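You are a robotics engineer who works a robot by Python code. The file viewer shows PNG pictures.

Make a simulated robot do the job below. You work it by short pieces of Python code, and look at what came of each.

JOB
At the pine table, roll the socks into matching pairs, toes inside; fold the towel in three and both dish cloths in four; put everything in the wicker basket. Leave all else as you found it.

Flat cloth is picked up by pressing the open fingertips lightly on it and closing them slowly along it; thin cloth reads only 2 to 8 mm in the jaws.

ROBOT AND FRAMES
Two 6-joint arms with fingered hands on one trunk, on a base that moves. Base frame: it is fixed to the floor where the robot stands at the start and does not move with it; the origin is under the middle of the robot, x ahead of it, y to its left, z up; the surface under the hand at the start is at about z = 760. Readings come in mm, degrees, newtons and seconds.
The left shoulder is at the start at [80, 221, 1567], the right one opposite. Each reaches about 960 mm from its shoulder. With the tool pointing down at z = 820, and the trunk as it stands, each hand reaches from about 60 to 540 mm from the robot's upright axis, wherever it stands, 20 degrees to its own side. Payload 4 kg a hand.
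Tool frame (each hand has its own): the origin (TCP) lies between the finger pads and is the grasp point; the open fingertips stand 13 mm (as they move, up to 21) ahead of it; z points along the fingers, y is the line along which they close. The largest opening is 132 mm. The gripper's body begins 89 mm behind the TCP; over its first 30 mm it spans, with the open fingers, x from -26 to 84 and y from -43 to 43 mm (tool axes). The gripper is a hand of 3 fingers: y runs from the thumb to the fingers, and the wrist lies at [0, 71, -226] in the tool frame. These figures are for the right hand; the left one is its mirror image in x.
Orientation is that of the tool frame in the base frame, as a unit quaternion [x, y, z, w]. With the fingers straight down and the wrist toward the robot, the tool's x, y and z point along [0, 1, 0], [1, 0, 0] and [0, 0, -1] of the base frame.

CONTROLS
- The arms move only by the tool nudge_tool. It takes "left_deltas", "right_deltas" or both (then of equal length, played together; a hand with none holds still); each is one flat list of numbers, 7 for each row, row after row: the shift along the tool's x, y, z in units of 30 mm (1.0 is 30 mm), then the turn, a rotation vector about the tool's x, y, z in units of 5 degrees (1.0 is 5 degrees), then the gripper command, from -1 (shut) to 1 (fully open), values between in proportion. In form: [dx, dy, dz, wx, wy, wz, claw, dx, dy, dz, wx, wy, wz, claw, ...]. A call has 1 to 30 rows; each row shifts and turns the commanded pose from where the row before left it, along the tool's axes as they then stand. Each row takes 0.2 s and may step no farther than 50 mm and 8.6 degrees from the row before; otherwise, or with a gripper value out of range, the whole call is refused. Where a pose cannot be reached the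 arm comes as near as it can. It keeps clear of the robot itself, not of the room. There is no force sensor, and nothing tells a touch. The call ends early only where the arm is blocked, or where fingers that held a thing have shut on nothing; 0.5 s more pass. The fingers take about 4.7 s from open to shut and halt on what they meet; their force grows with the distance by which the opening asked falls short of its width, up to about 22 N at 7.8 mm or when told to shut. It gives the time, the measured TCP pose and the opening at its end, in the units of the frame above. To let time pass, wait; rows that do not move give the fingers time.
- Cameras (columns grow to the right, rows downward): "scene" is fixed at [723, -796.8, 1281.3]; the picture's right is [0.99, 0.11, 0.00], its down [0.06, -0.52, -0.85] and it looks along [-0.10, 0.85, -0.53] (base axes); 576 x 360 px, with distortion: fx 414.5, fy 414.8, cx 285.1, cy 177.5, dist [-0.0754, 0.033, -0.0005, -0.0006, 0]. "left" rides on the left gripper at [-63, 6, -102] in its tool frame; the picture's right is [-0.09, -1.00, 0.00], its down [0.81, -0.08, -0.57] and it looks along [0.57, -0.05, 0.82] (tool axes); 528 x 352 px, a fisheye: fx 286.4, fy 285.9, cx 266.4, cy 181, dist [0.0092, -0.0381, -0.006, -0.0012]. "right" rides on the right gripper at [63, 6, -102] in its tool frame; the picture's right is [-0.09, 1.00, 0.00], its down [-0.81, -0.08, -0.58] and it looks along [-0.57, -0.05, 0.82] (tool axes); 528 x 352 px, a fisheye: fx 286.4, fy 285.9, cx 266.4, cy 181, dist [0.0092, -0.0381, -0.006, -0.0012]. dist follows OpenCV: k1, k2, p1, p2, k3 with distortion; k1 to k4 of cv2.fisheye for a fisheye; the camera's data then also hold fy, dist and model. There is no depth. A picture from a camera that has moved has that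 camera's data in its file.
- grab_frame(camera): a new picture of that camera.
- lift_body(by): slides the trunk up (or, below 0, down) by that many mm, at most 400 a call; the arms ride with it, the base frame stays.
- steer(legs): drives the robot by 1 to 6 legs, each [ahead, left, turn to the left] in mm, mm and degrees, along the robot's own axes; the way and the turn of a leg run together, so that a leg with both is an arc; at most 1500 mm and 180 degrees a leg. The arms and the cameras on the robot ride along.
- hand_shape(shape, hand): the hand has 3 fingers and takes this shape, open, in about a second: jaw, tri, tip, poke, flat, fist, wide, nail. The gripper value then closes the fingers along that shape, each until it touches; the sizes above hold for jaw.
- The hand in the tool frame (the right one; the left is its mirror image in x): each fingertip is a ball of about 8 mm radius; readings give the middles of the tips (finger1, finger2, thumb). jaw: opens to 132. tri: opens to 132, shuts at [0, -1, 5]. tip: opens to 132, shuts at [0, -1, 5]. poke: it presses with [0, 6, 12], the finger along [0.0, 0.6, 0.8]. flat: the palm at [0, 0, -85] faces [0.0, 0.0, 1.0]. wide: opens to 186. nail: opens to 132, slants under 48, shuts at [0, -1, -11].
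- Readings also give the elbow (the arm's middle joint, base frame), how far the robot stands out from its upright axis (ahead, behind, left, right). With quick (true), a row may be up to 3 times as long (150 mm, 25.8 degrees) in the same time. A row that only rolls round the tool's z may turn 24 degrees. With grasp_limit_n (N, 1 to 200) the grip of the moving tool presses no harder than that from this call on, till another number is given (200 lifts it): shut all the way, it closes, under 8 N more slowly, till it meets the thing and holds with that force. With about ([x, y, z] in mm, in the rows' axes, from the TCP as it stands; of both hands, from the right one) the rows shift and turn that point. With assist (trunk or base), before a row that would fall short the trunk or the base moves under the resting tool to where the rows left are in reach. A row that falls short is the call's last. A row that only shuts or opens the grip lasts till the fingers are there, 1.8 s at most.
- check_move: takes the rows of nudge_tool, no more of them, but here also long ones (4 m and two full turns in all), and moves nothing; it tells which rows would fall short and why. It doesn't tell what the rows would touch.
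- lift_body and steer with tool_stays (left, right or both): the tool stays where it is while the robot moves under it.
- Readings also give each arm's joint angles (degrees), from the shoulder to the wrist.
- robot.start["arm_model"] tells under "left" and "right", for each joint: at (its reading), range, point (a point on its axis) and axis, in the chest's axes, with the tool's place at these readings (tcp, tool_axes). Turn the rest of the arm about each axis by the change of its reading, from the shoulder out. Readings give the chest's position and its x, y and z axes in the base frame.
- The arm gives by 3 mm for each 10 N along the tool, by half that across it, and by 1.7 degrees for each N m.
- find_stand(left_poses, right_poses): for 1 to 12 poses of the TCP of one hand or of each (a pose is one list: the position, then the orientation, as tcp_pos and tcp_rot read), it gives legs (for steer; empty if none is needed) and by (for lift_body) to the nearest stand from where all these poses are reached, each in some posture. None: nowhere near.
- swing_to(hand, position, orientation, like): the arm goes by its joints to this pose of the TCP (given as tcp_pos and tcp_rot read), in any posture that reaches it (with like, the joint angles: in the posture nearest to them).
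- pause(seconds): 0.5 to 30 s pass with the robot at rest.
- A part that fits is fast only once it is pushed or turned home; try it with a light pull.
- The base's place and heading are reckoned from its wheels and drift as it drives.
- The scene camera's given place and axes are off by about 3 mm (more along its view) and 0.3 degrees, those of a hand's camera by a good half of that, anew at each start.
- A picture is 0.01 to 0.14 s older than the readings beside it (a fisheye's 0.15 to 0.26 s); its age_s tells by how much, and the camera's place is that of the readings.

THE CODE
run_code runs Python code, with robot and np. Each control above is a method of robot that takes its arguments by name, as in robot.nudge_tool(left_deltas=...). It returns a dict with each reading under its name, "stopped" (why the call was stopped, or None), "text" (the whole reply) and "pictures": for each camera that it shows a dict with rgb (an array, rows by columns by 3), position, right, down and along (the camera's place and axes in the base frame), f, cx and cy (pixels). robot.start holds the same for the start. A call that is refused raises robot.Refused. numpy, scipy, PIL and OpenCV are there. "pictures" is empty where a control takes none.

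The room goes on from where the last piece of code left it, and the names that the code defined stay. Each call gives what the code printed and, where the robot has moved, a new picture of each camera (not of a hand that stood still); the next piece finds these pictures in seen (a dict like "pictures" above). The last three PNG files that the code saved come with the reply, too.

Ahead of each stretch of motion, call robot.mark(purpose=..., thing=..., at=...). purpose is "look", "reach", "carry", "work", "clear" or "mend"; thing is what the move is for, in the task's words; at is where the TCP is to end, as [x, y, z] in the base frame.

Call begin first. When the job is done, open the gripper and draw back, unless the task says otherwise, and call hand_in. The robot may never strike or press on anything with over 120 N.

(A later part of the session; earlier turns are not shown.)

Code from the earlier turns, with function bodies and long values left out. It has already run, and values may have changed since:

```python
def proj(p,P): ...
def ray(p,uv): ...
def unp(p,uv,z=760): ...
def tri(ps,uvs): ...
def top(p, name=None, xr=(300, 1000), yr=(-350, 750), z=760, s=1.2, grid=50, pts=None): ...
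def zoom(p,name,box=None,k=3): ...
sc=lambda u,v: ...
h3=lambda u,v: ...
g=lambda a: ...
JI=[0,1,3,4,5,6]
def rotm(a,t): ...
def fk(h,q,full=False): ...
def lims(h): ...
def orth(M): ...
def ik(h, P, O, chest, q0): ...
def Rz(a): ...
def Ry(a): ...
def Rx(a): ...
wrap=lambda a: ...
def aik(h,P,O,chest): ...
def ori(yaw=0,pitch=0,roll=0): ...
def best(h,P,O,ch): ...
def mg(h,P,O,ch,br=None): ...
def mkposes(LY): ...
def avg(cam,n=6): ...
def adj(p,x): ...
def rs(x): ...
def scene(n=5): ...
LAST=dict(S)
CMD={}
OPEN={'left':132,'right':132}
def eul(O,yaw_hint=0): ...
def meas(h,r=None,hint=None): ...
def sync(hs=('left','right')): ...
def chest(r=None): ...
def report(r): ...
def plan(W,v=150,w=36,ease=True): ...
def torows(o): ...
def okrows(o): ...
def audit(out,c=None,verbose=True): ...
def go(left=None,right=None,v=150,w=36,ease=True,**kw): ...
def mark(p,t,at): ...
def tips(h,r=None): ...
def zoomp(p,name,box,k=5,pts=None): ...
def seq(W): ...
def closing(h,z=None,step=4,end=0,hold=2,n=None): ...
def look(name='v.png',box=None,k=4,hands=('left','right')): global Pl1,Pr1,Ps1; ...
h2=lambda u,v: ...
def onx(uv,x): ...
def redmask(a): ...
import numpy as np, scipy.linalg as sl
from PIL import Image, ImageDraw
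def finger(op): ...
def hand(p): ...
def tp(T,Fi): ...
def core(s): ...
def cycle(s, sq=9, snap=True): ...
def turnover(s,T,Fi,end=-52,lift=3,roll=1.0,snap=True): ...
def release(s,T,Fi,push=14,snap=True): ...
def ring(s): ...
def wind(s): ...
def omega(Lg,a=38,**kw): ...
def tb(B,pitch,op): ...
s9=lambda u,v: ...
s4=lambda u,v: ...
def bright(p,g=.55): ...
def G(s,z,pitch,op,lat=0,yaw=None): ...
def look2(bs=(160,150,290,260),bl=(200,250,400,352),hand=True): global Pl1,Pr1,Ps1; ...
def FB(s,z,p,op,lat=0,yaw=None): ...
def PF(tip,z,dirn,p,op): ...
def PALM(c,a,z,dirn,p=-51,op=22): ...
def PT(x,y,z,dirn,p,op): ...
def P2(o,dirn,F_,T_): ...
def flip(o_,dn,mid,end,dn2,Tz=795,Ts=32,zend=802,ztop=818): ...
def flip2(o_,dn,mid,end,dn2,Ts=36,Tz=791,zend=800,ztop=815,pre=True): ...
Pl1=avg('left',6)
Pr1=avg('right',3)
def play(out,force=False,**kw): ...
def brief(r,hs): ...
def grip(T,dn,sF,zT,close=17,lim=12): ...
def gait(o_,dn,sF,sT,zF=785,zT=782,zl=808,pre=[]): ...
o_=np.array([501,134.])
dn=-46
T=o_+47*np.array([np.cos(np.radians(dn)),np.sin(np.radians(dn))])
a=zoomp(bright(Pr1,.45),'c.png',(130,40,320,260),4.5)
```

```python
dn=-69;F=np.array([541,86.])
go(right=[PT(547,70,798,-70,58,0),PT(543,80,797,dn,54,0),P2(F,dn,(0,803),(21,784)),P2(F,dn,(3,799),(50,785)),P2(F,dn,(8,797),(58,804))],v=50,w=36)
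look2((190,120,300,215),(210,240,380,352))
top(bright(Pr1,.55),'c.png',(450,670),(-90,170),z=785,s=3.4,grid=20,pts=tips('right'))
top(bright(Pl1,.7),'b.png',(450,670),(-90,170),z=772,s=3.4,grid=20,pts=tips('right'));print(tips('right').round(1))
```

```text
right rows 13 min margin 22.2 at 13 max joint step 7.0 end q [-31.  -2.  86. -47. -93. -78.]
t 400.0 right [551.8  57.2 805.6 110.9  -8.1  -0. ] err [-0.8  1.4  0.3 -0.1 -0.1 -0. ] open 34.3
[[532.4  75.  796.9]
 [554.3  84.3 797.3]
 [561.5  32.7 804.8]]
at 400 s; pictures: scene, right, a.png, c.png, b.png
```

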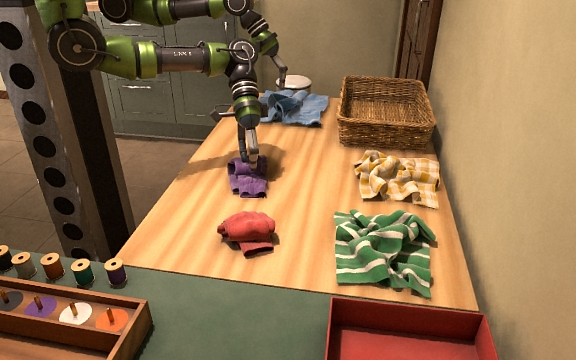

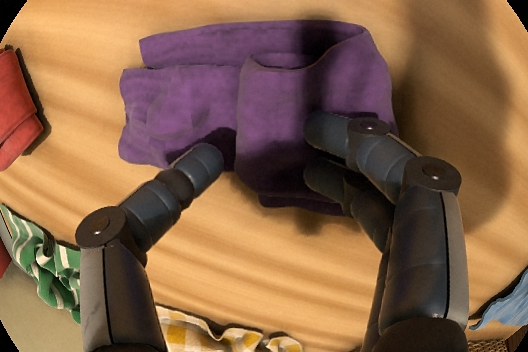

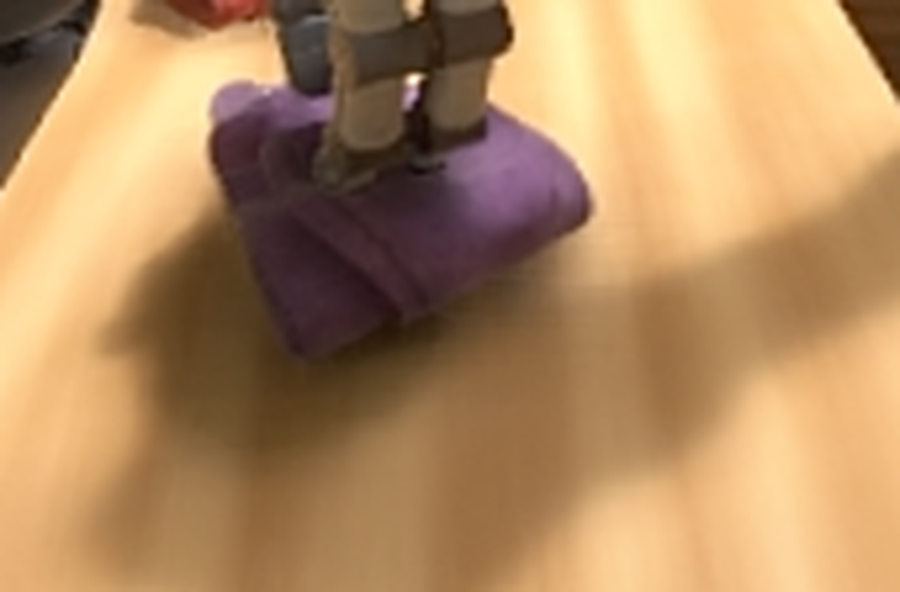

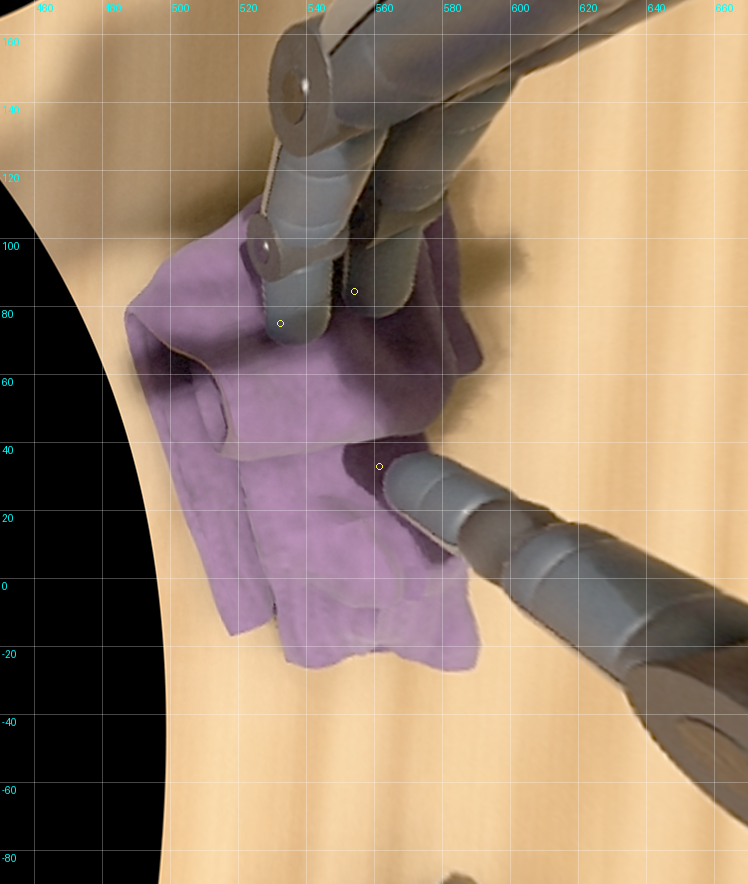

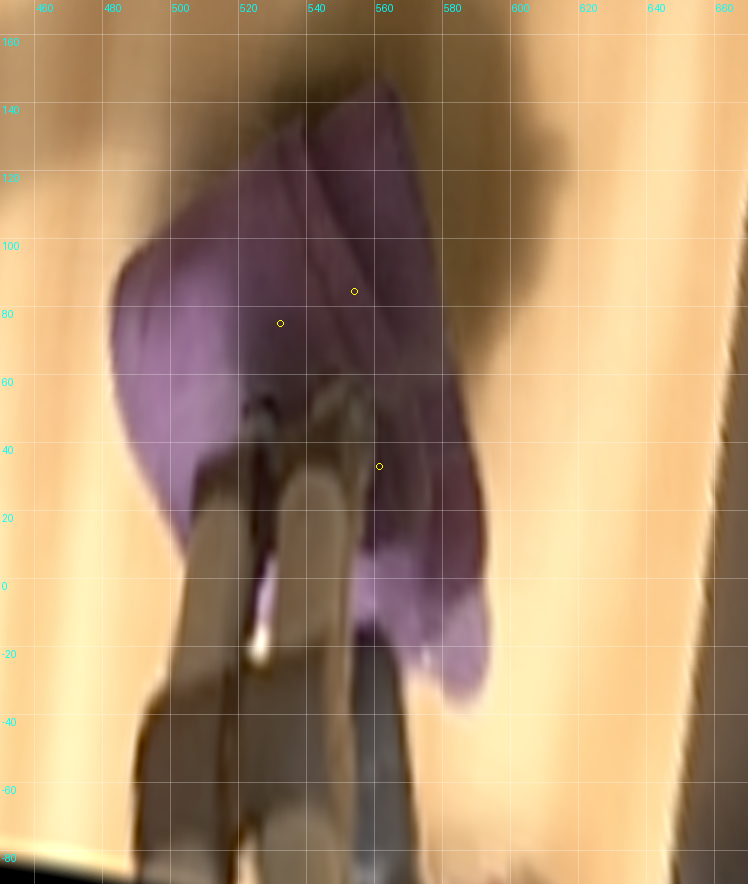

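```python
dn=-70;T=np.array([545,48.])
go(right=[P2(T,dn,(-32,802),(16,817)),P2(T,dn,(-35,808),(2,815)),P2(T,dn,(-40,811),(0,794)),P2(T,dn,(-84,800),(0,785)),P2(T,dn,(-86,769),(0,781))],v=70,w=40)
look2((190,120,300,215),(210,240,380,352))
top(bright(Pr1,.55),'c.png',(450,670),(-90,170),z=783,s=3.4,grid=20,pts=tips('right'));print(tips('right').round(1))
```

```text
right rows 25 min margin 15.5 at 3 max joint step 7.8 end q [-37.  -1.  80. -46. -95. -70.]
t 405.5 right [529.8  90.1 780.5 109.8  -7.9  -0. ] err [-0.3  1.1  0.7 -0.2  0.  -0. ] open 69.7
[[504.3 125.  770.1]
 [526.6 134.  769.7]
 [545.7  49.3 782.7]]
at 406 s; pictures: scene, right, a.png, b.png, c.png
```

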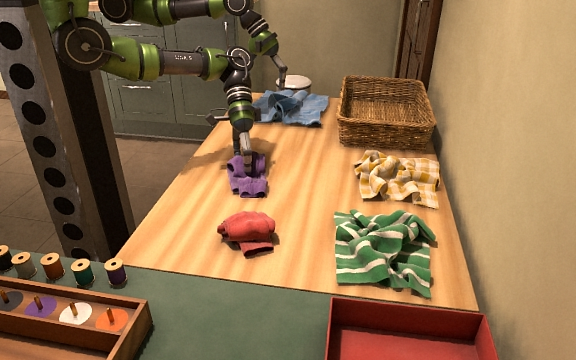

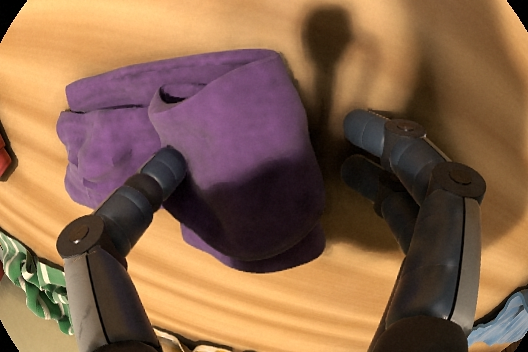

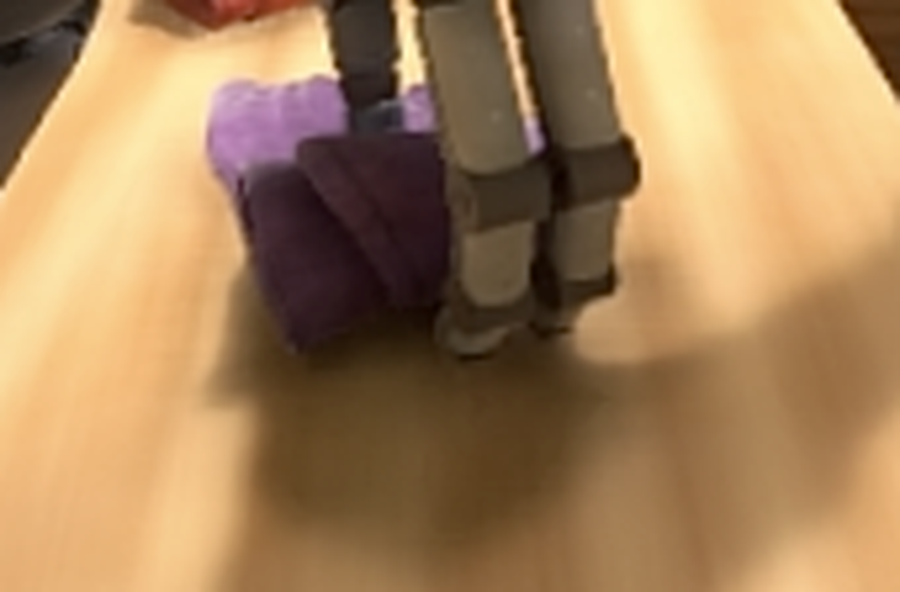

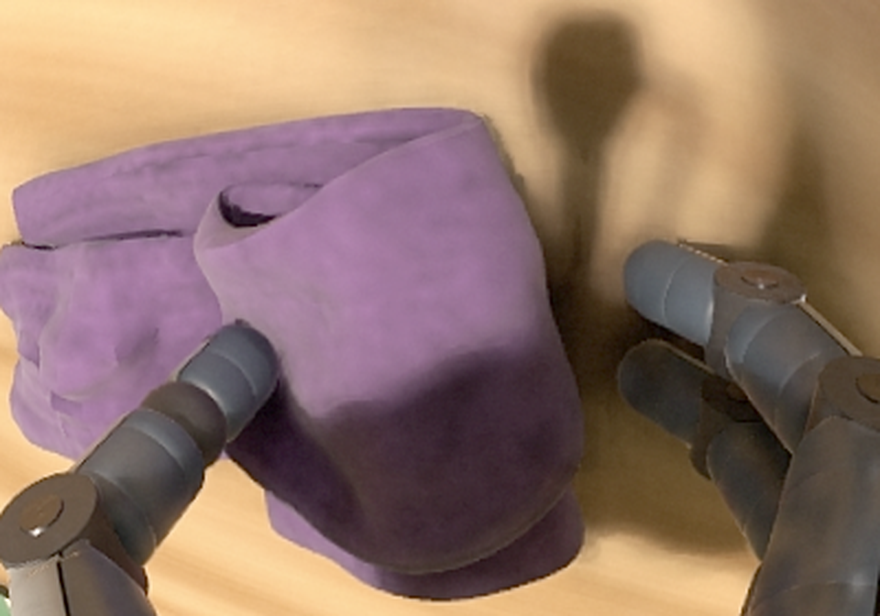

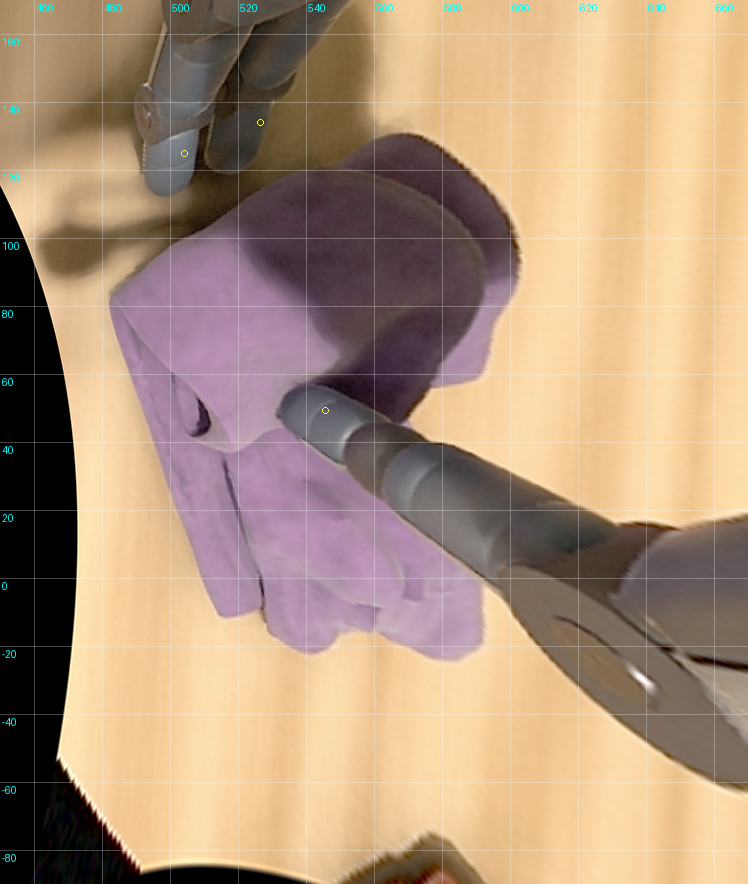

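```python
r=go(right=[P2(T,dn,(-50,768.8),(0,780)),P2(T,dn,(-16,770),(0,779))],v=28,w=25,grasp_limit_n=12)
c=CMD['right'].copy();CMD['right'][6]=c[6];print(c,tips('right').round(1))
go(right=[PT(c[0]+1,c[1]-3,798,-71,8,0),PT(c[0]+4,c[1]-14,815,-74,54,0),PT(c[0]+6,c[1]-24,812,-76,72,0),PT(c[0]+8,c[1]-36,802,-78,62,0)],v=60,w=42)
look2((190,120,300,215),(210,240,380,352))
a=zoomp(bright(Pr1,.45),'c.png',(130,30,330,280),4);a.rotate(90,expand=True).save('c.png');print(tips('right').round(1))
```

```text
right rows 15 min margin 13.1 at 15 max joint step 3.2 end q [ -42.    5.   64.  -62. -102.  -61.]
t 409.0 right [541.6  59.  779.1 109.9 -29.2  -0.1] err [ 0.1  1.3  0.4 -0.1  0.2 -0.1] open 19.0
[541.5  57.7 778.7 110.  -29.4   0.    2.4] [[527.1  64.2 769.7]
 [549.3  73.2 768.9]
 [546.2  46.9 783.2]]
right rows 18 min margin 13.1 at 0 max joint step 9.0 end q [  16.    5.   68.   19.  -85. -122.]
t 413.2 right [548.9  22.  801.5 102.1  61.9   0.1] err [-0.6  0.3 -0.5  0.1 -0.1  0.1] open 12.5
[[534.7  30.1 811.5]
 [559.1  34.3 811.3]
 [549.3  18.2 791.9]]
at 413 s; pictures: scene, right, a.png, b.png, c.png
```

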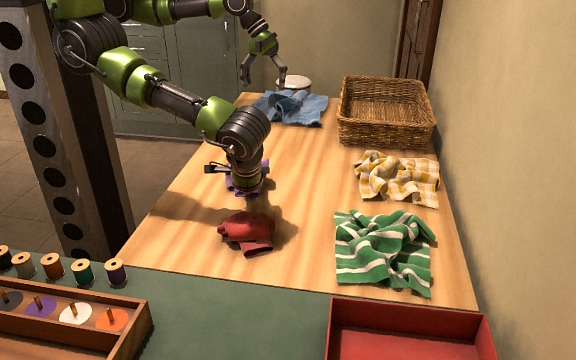

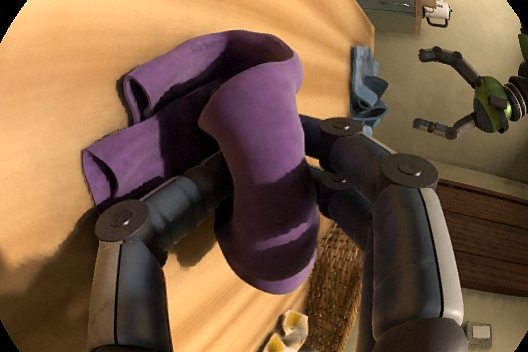

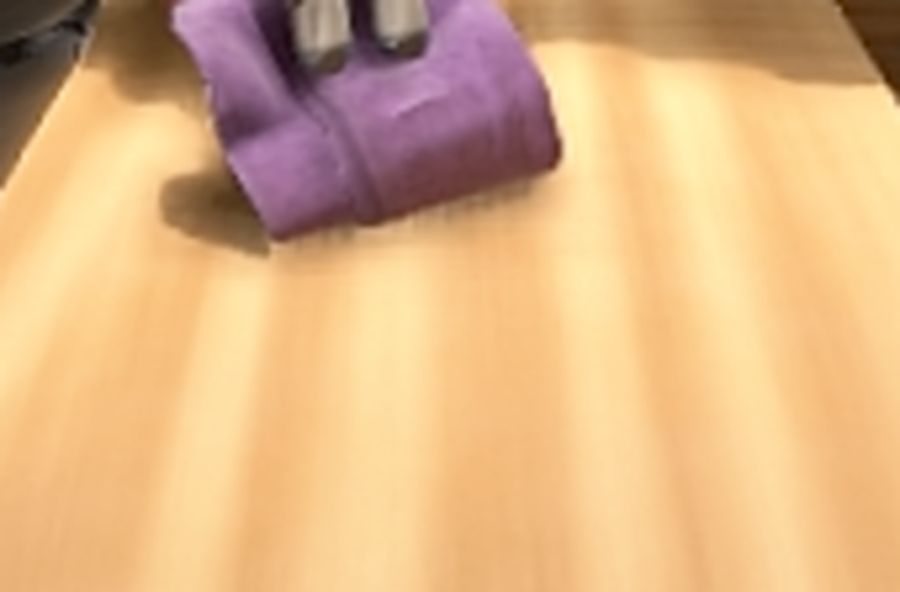

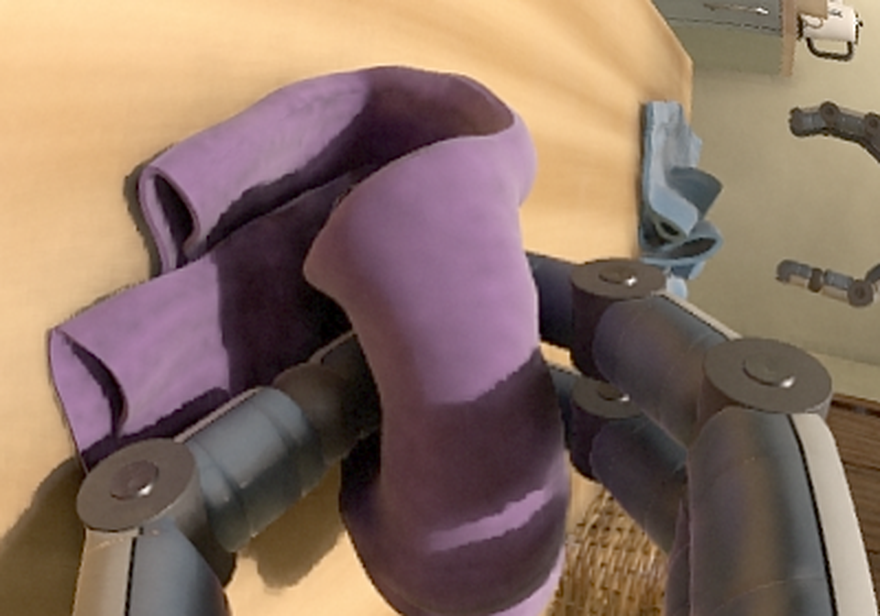

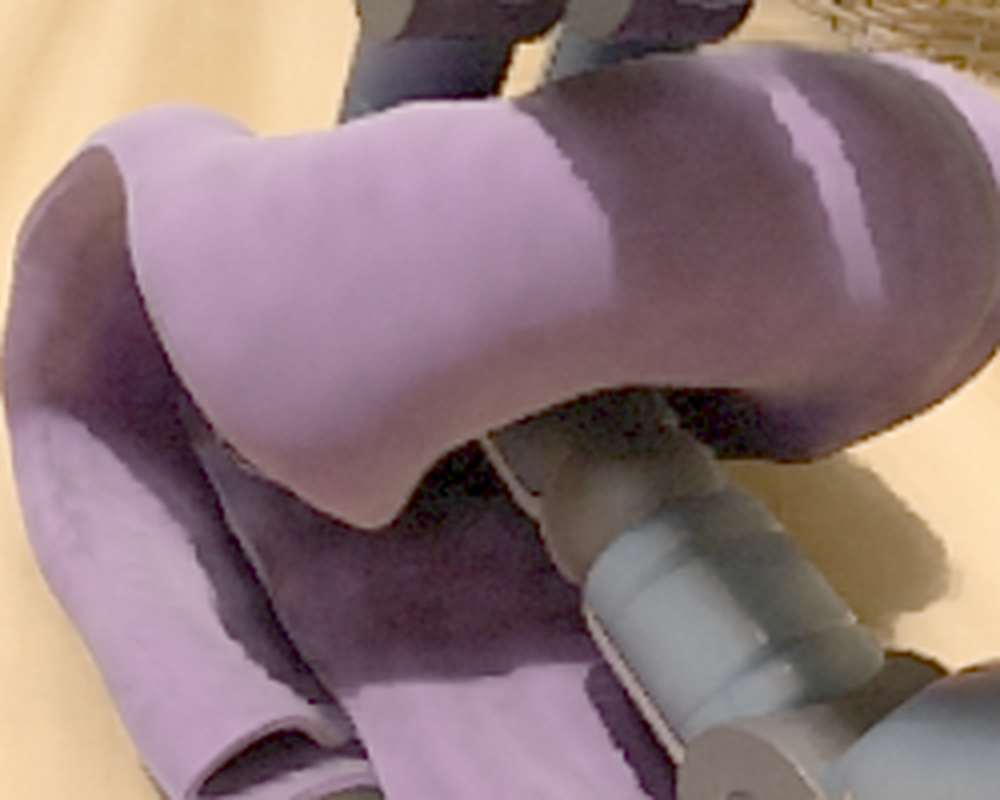

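```python
dn=-78;F=np.array([547,33.])
go(right=[P2(F,dn,(0,806),(24,784)),P2(F,dn,(6,803),(62,783)),P2(F,dn,(18,799),(78,790)),P2(F,dn,(18,799),(78,792))],v=45,w=36)
mark('clear','the purple socks',(545,20,880))
go(right=[P2(F,dn,(16,825),(80,820)),PT(545,20,880,-62,4,60)],v=80,w=36)
look2((190,120,300,215),(210,240,380,352))
top(bright(Pr1,.55),'c.png',(450,700),(-260,130),z=785,s=2.4,grid=20,pts=tips('right'))
```

```text
right rows 12 min margin 29.5 at 12 max joint step 7.1 end q [-10.  -5.  91. -34. -86. -89.]
t 416.1 right [557.  -13.4 800.1 102.    6.7  -0. ] err [-0.1  1.1 -0.2 -0.   0.  -0. ] open 43.9
right rows 7 min margin 22.9 at 5 max joint step 3.9 end q [ -18.   -8.  107.  -36.  -91. -103.]
t 418.0 right [544.9  21.5 879.5 117.9   3.9   0.1] err [-0.1  1.5 -0.5 -0.1 -0.1  0.1] open 59.8
at 418 s; pictures: scene, right, a.png, b.png, c.png
```

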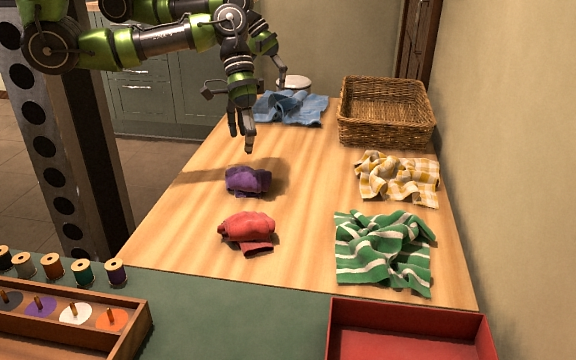

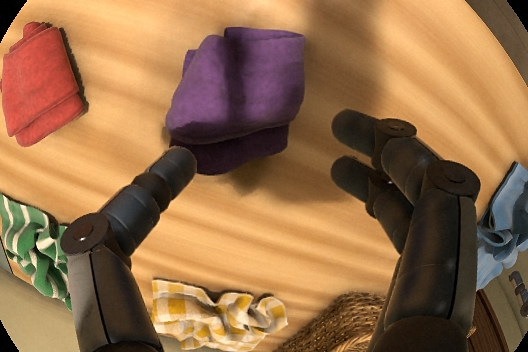

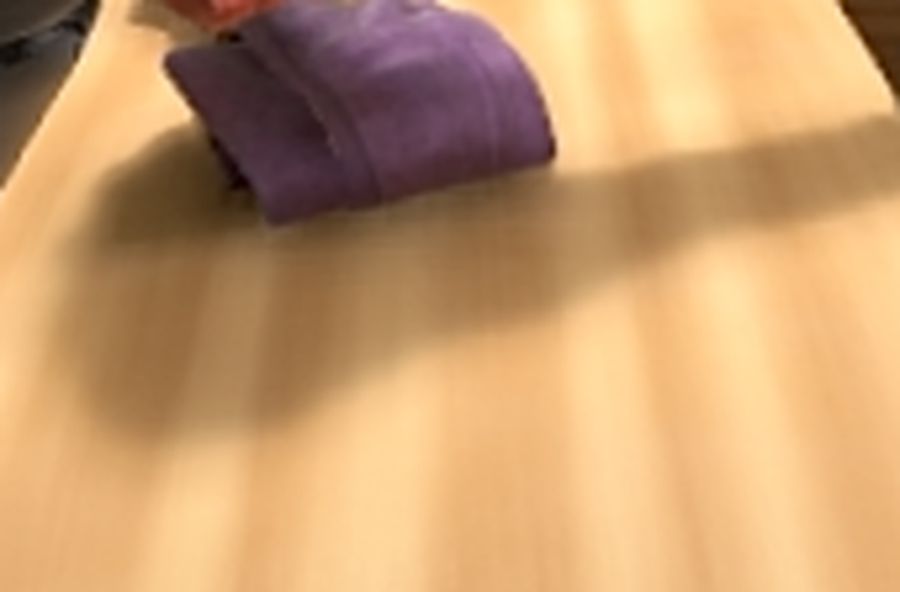

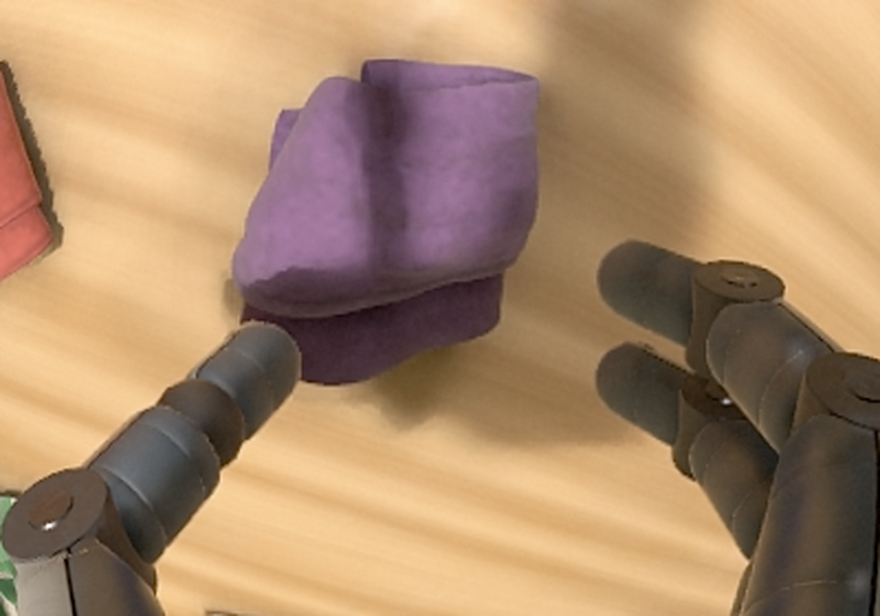

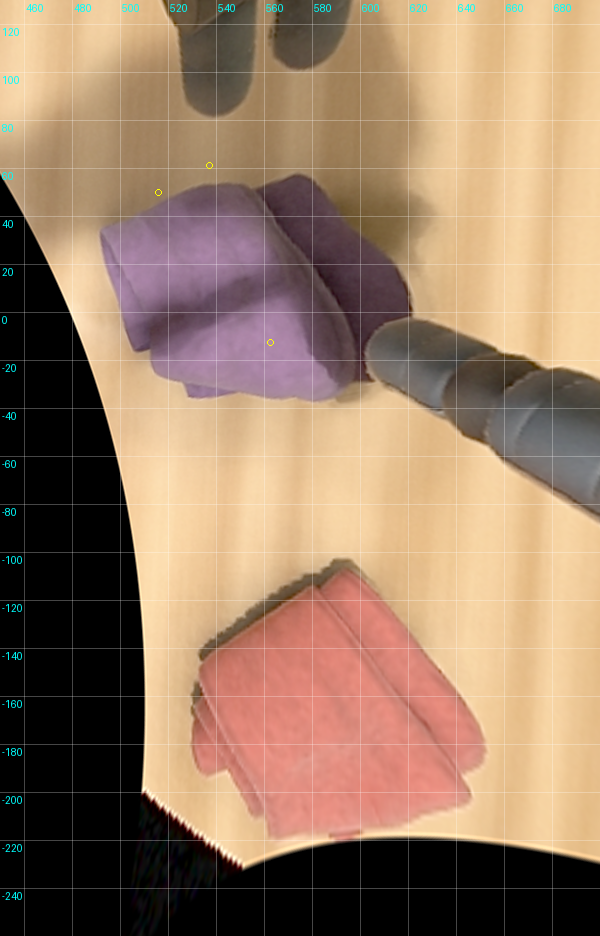

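```python
Pl1=avg('left',6);Ps1=scene(12)
top(bright(Pl1,.8),'a.png',(370,800),(300,720),z=765,s=2.2,grid=50)
zoomp(bright(Ps1,.8),'b.png',(225,70,355,140),8)
zoomp(bright(Ps1,.8),'c.png',(200,140,460,310),4.5)
```

```text
at 418 s; pictures: a.png, b.png, c.png
```

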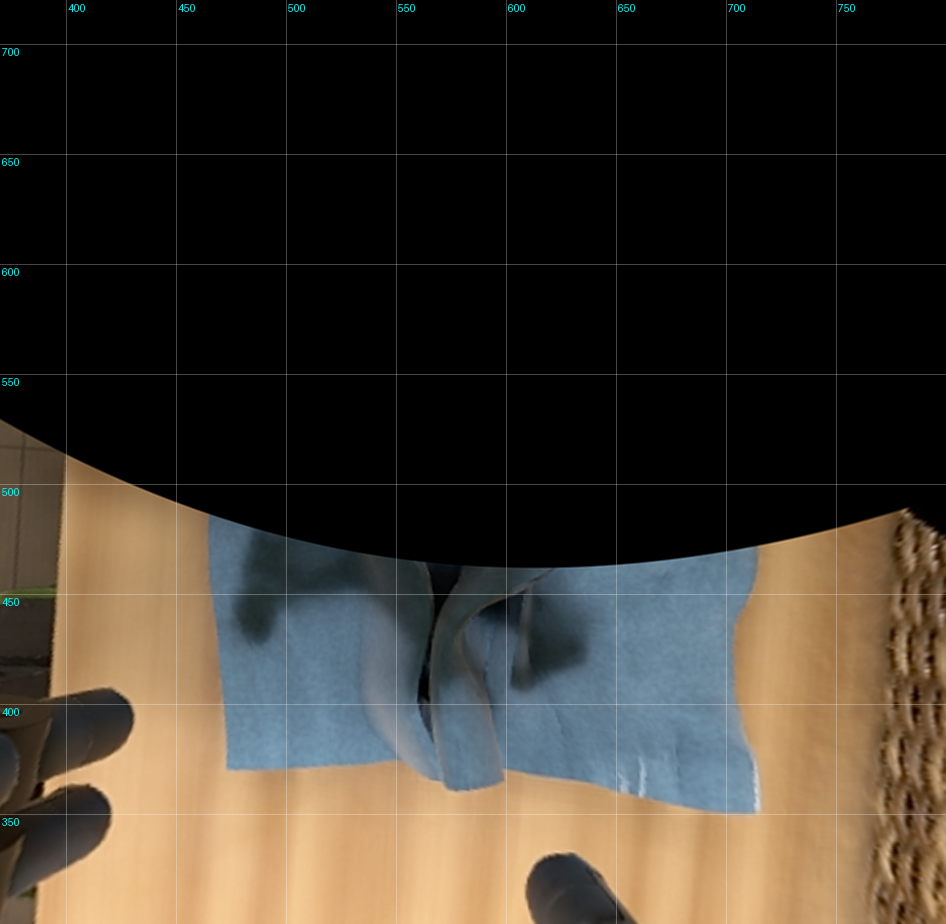

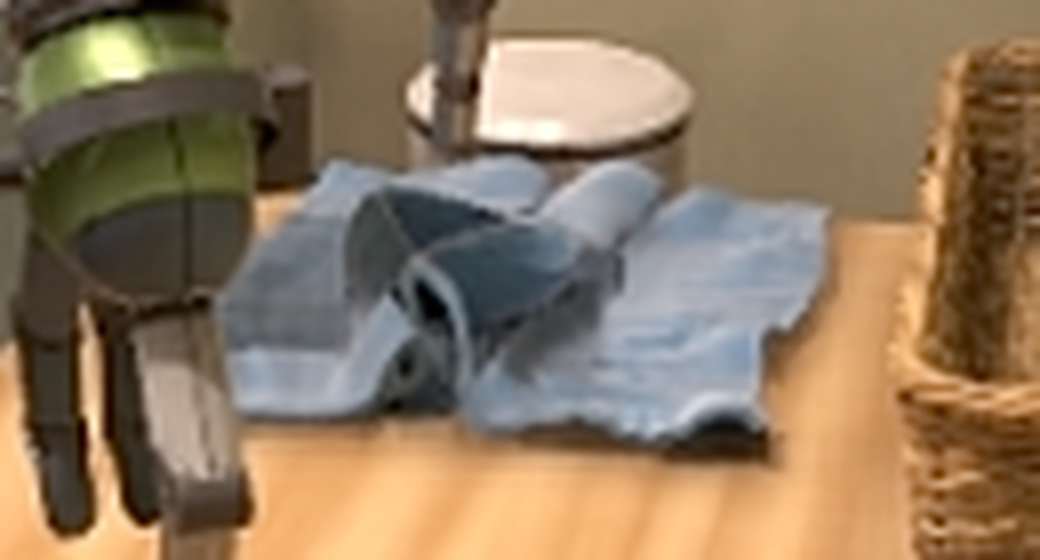

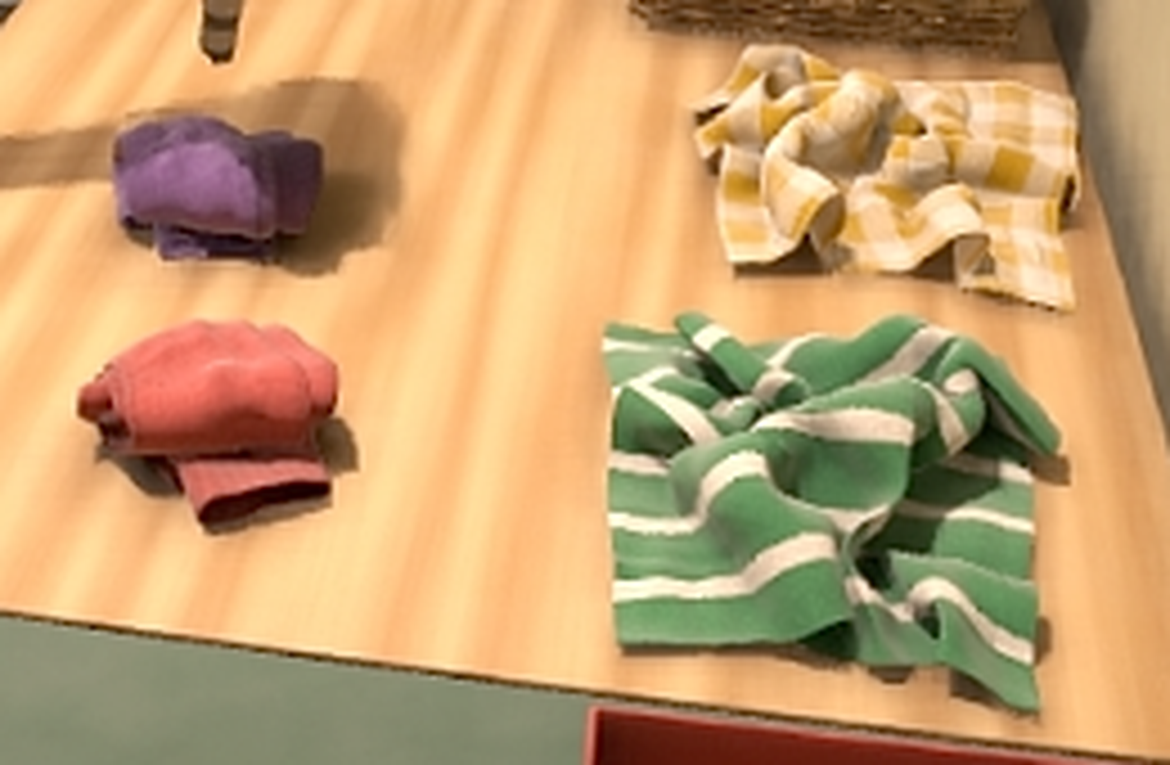

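```python
def mq(h,P,yw,p,ch,roll=0):
    s=aik(h,P,ori(yw,p,roll),ch)
    if not s: return None
    q=np.array(LAST[h+'_joint angles'])[JI]
    t=s[0] if s[0][0][4]<0 else s[1]
    return t
cases=[('grasp',(480,392,776),(485,625,776),-15),('hang',(715,320,1170),(715,570,1170),-40),('mid',(415,320,900),(425,570,900),-20),('lay',(550,320,790),(560,570,790),35),('far',(675,320,775),(685,570,775),10),('top',(550,320,890),(560,570,890),0),('end',(425,320,800),(435,570,800),-35)]
for b in [(131,187,1472),(131,245,1472),(180,245,1472),(180,245,1520)]:
    ch=(np.array(b,float),0.);print(b)
    for n,Pr_,Pl_,p in cases:
        o=[]
        for h,P in (('right',Pr_),('left',Pl_)):
            t=mq(h,P,177,p,ch);o.append(None if t is None else (round(t[1]),t[0].round().astype(int).tolist()))
        print('  ',n,o)
```

```text
(131, 187, 1472)
   grasp [(36, [-71, 17, 53, -60, -66, -82]), (51, [56, -14, 89, 58, -56, 95])]
   hang [(38, [-50, 21, 102, -59, -66, -134]), (20, [29, 5, 126, 38, -59, 152])]
   mid [(27, [-80, -2, 97, -60, -86, -98]), (27, [66, -30, 120, 59, -72, 100])]
   lay [(21, [-40, 34, 33, -4, -63, -135]), (16, [21, 13, 66, 2, -74, 156])]
   far [None, (22, [20, 18, 58, 15, -49, 150])]
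   top [(40, [-53, 10, 87, -34, -75, -122]), (29, [31, -8, 108, 23, -66, 143])]
   end [(22, [-85, 3, 66, -77, -83, -70]), (30, [77, -25, 91, 80, -75, 69])]
(131, 245, 1472)
   grasp [(38, [-69, 7, 67, -58, -66, -87]), (46, [48, -20, 94, 58, -49, 99])]
   hang [(33, [-45, 16, 111, -54, -65, -139]), (13, [20, 2, 130, 28, -56, 159])]
   mid [(29, [-78, -11, 106, -59, -85, -99]), (24, [56, -38, 123, 59, -61, 102])]
   lay [(31, [-35, 24, 50, -3, -70, -141]), (9, [13, 10, 70, 1, -75, 163])]
   far [(26, [-34, 31, 38, -25, -46, -129]), (13, [13, 15, 62, 11, -49, 159])]
   top [(42, [-48, 3, 95, -31, -73, -127]), (19, [21, -12, 111, 17, -63, 153])]
   end [(23, [-84, -6, 76, -77, -82, -71]), (34, [70, -32, 95, 84, -69, 66])]
(180, 245, 1472)
   grasp [(32, [-75, 4, 70, -58, -72, -84]), (42, [58, -24, 97, 59, -57, 91])]
   hang [(30, [-50, 11, 117, -57, -69, -138]), (10, [24, -5, 137, 32, -57, 157])]
   mid [(20, [-87, -12, 107, -60, -92, -94]), (22, [77, -42, 125, 61, -78, 89])]
   lay [(35, [-39, 16, 62, -4, -74, -137]), (10, [15, 2, 80, 2, -77, 162])]
   far [(42, [-37, 21, 54, -24, -53, -129]), (15, [15, 7, 74, 11, -52, 157])]
   top [(38, [-53, -1, 101, -33, -77, -122]), (24, [25, -19, 117, 20, -63, 148])]
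   end [(14, [-93, -6, 76, -74, -91, -69]), (13, [94, -33, 95, 74, -89, 61])]
(180, 245, 1520)
   grasp [(32, [-75, 9, 56, -61, -67, -74]), (45, [58, -21, 85, 64, -53, 82])]
   hang [(34, [-50, 8, 113, -60, -65, -131]), (15, [24, -10, 132, 36, -50, 150])]
   mid [(20, [-87, -11, 98, -60, -88, -87]), (27, [77, -39, 115, 62, -75, 82])]
   lay [(35, [-39, 20, 47, -4, -63, -137]), (11, [15, 5, 68, 2, -68, 161])]
   far [(22, [-37, 27, 34, -29, -42, -121]), (17, [15, 10, 61, 13, -43, 155])]
   top [(45, [-53, -1, 93, -35, -70, -118]), (27, [25, -19, 109, 22, -55, 145])]
   end [(14, [-93, -2, 62, -74, -88, -60]), (13, [94, -28, 83, 74, -87, 54])]
at 418 s; pictures: none, as the robot has not moved
```

```python
print(CMD,OPEN)
look2()
```

```text
{'left': array([530.8, 400. , 879.7, 165.9,   0.3,  -0.2,  95. ]), 'right': array([545.,  20., 880., 118.,   4.,   0.,  60.])} {'left': np.float64(95.0), 'right': np.float64(59.99999999999999)}
at 418 s; pictures: a.png, b.png, c.png
```

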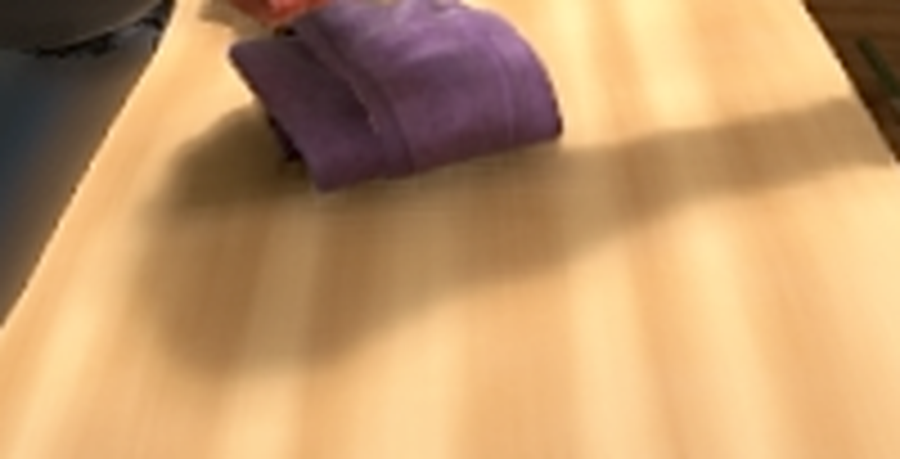

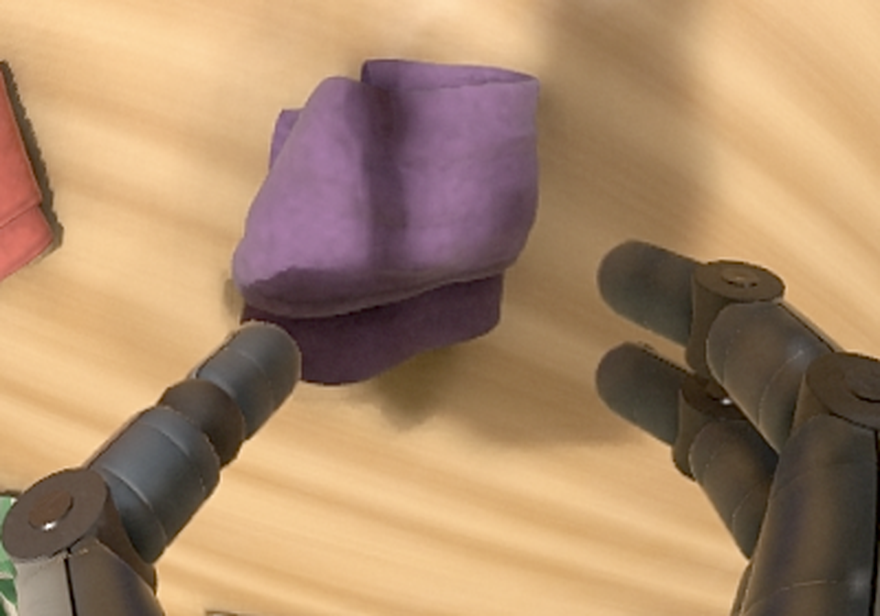

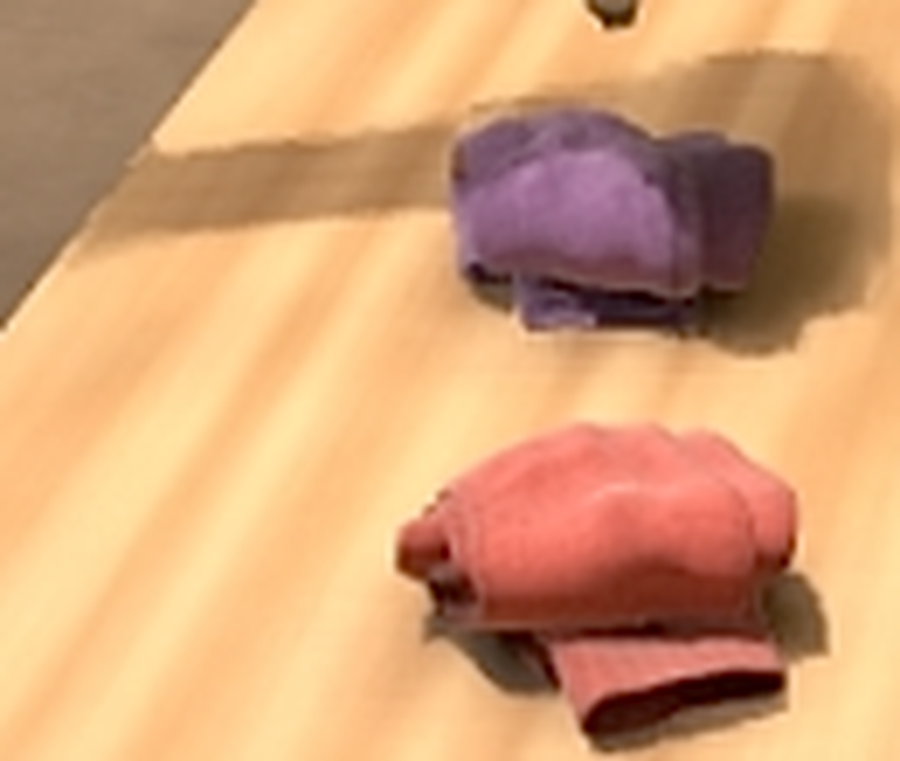

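```python
Image.fromarray(bright(Ps1,.8)['rgb']).resize((1440,900),Image.LANCZOS).save('a.png')
Image.fromarray(bright(Pl1,.7)['rgb']).resize((1056,704),Image.LANCZOS).save('b.png')
zoomp(bright(Ps1,.7),'c.png',(210,90,400,180),7)
print(LAST.keys())
```

```text
dict_keys(['stopped', 'text', 'clock', 'left_tcp_pos', 'left_tcp_rot', 'left_opening', 'left_shape', 'left_fingertips', 'left_joint angles', 'left_elbow', 'right_tcp_pos', 'right_tcp_rot', 'right_opening', 'right_shape', 'right_fingertips', 'right_joint angles', 'right_elbow', 'trunk travel left (down, up)', 'robot x, y, heading', 'stands out', 'chest position', 'chest axes', 'pictures', 'arm_model', "left joints allow a turn about the tool's z of", "right joints allow a turn about the tool's z of", 'right hand out of reach, approached as far as the arm can'])
at 418 s; pictures: a.png, b.png, c.png
```

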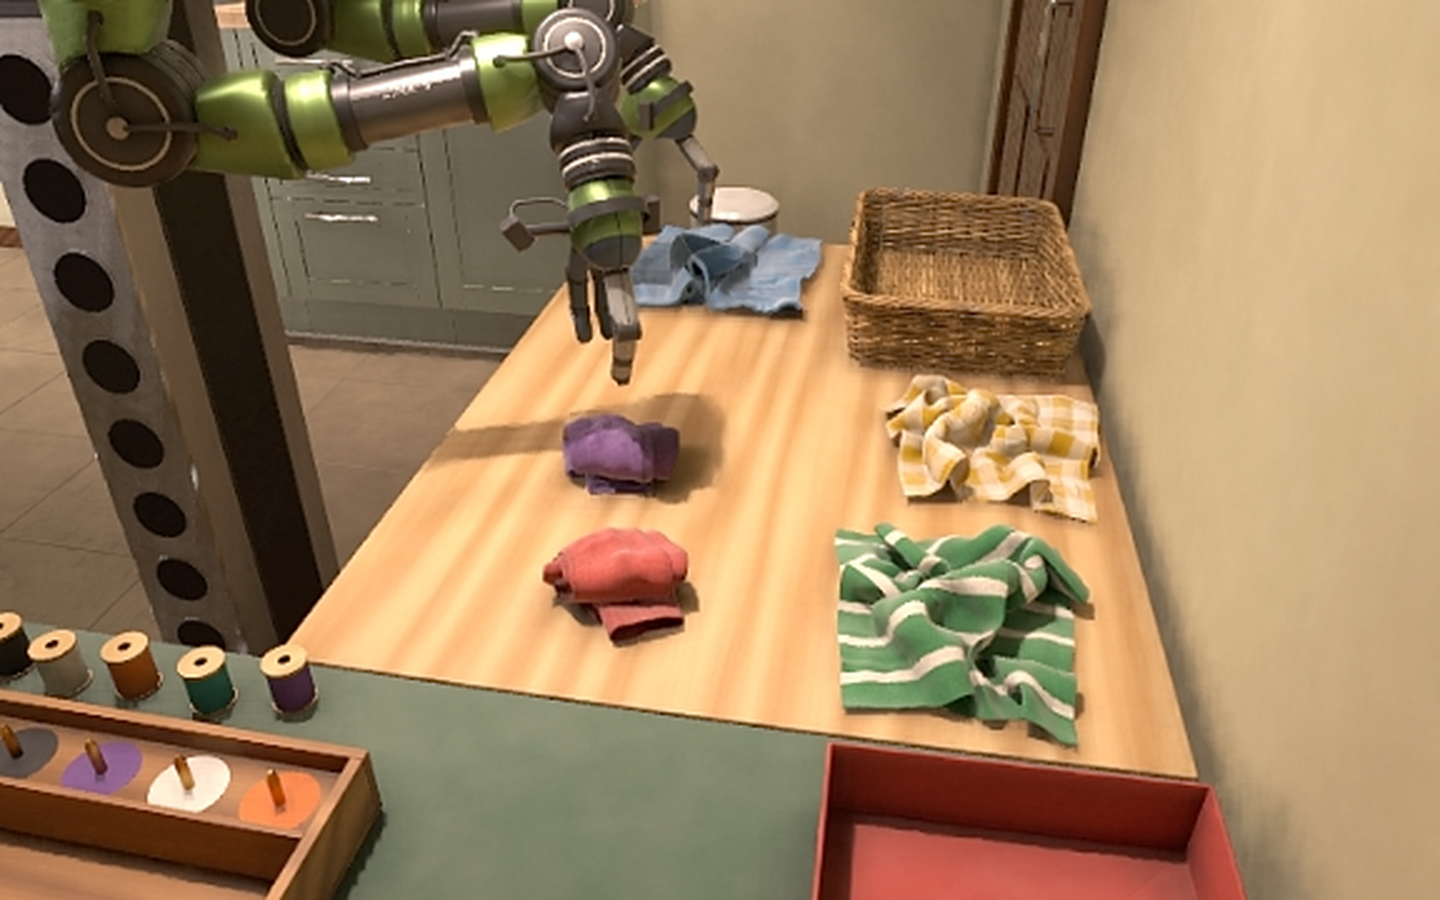

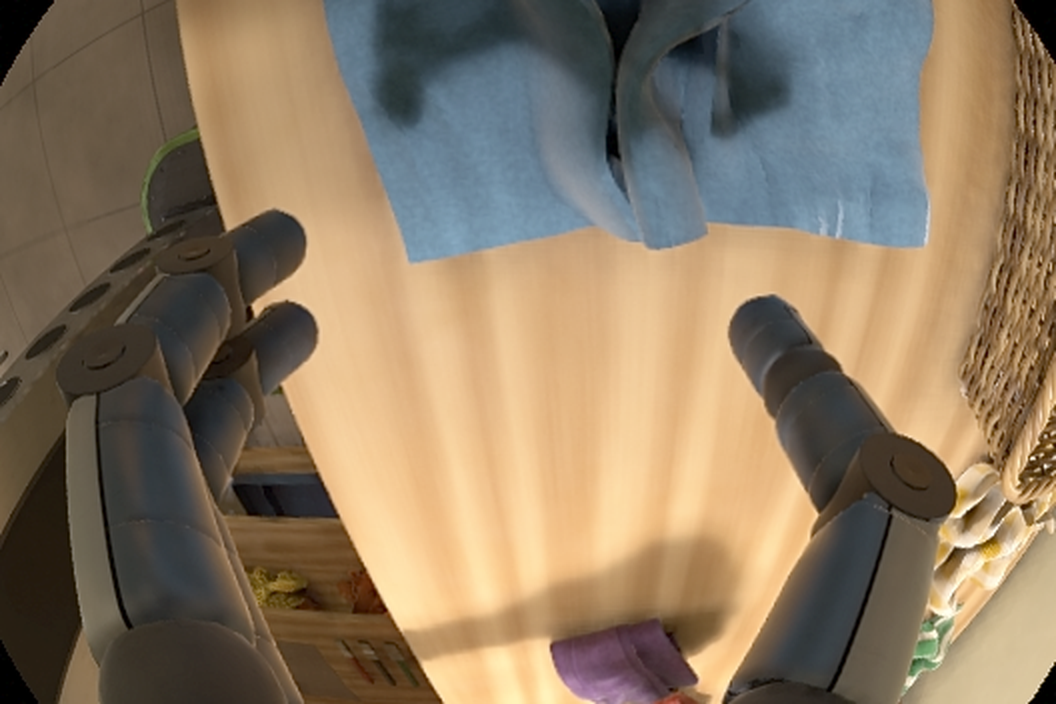

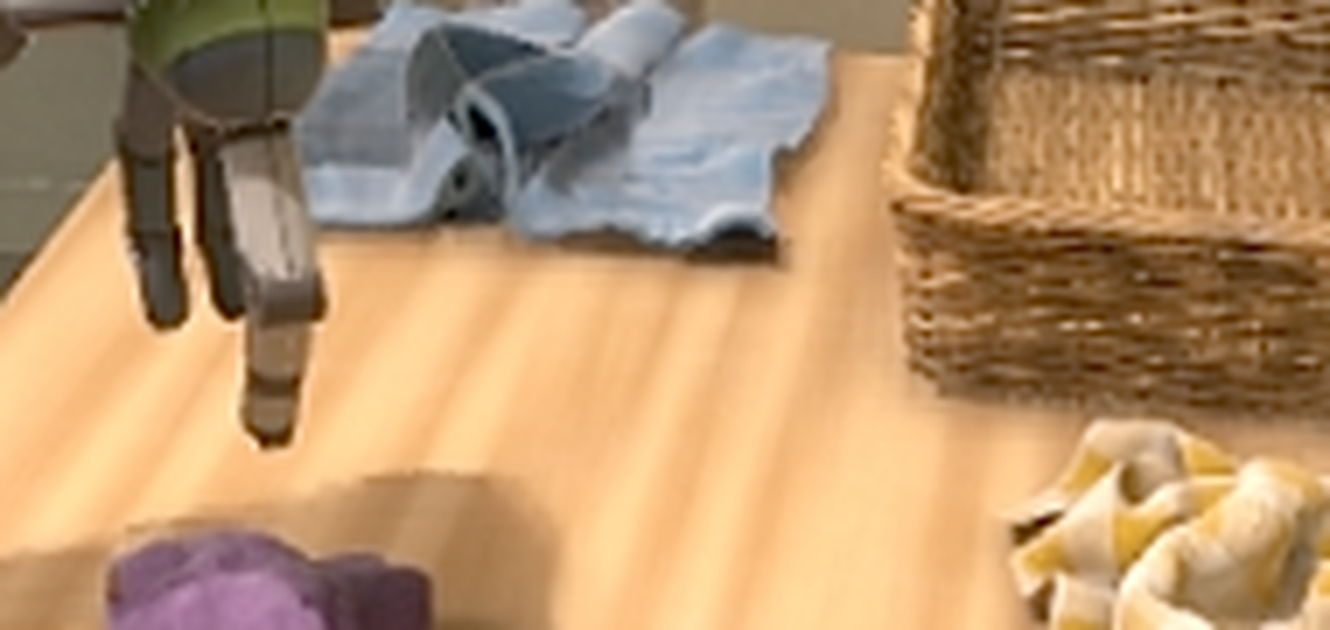

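```python
print(LAST['robot x, y, heading'],LAST['stands out'])
mark('reach','towel',(570,458,880))
r=robot.steer(legs=[[40,58,0]]);report(r);sync();print(r['robot x, y, heading'],r['chest position'])
Pl1=avg('left',4)
Image.fromarray(bright(Pl1,.7)['rgb']).resize((1056,704),Image.LANCZOS).save('b.png')
```

```text
[131.0, 186.7, 0.5] [480.0, 290.0, 300.0, 310.0]
t 419.9 stopped: None
left [569.1 458.  881.  165.9   0.2  -0.3] err [38.3 58.   1.3  0.  -0.1 -0.1] open 95.7 tips [[-11.9, 54.9, 5.3], [11.9, 55.1, 5.3], [-0.4, -57.0, 4.2]] q [2, -20, 0, 116, 12, -58, 161]
right [583.   79.4 879.9 117.9   3.9  -0. ] err [38.  59.4 -0.1 -0.1 -0.1 -0. ] open 59.8 tips [[12.5, 38.2, 4.7], [-11.8, 38.3, 5.4], [0.2, -39.0, 3.8]] q [-18, -9, 0, 108, -36, -92, -103]
[172.9, 242.0, 0.0] [169.3, 244.5, 1472.0]
at 420 s; pictures: scene, right, left, b.png
```

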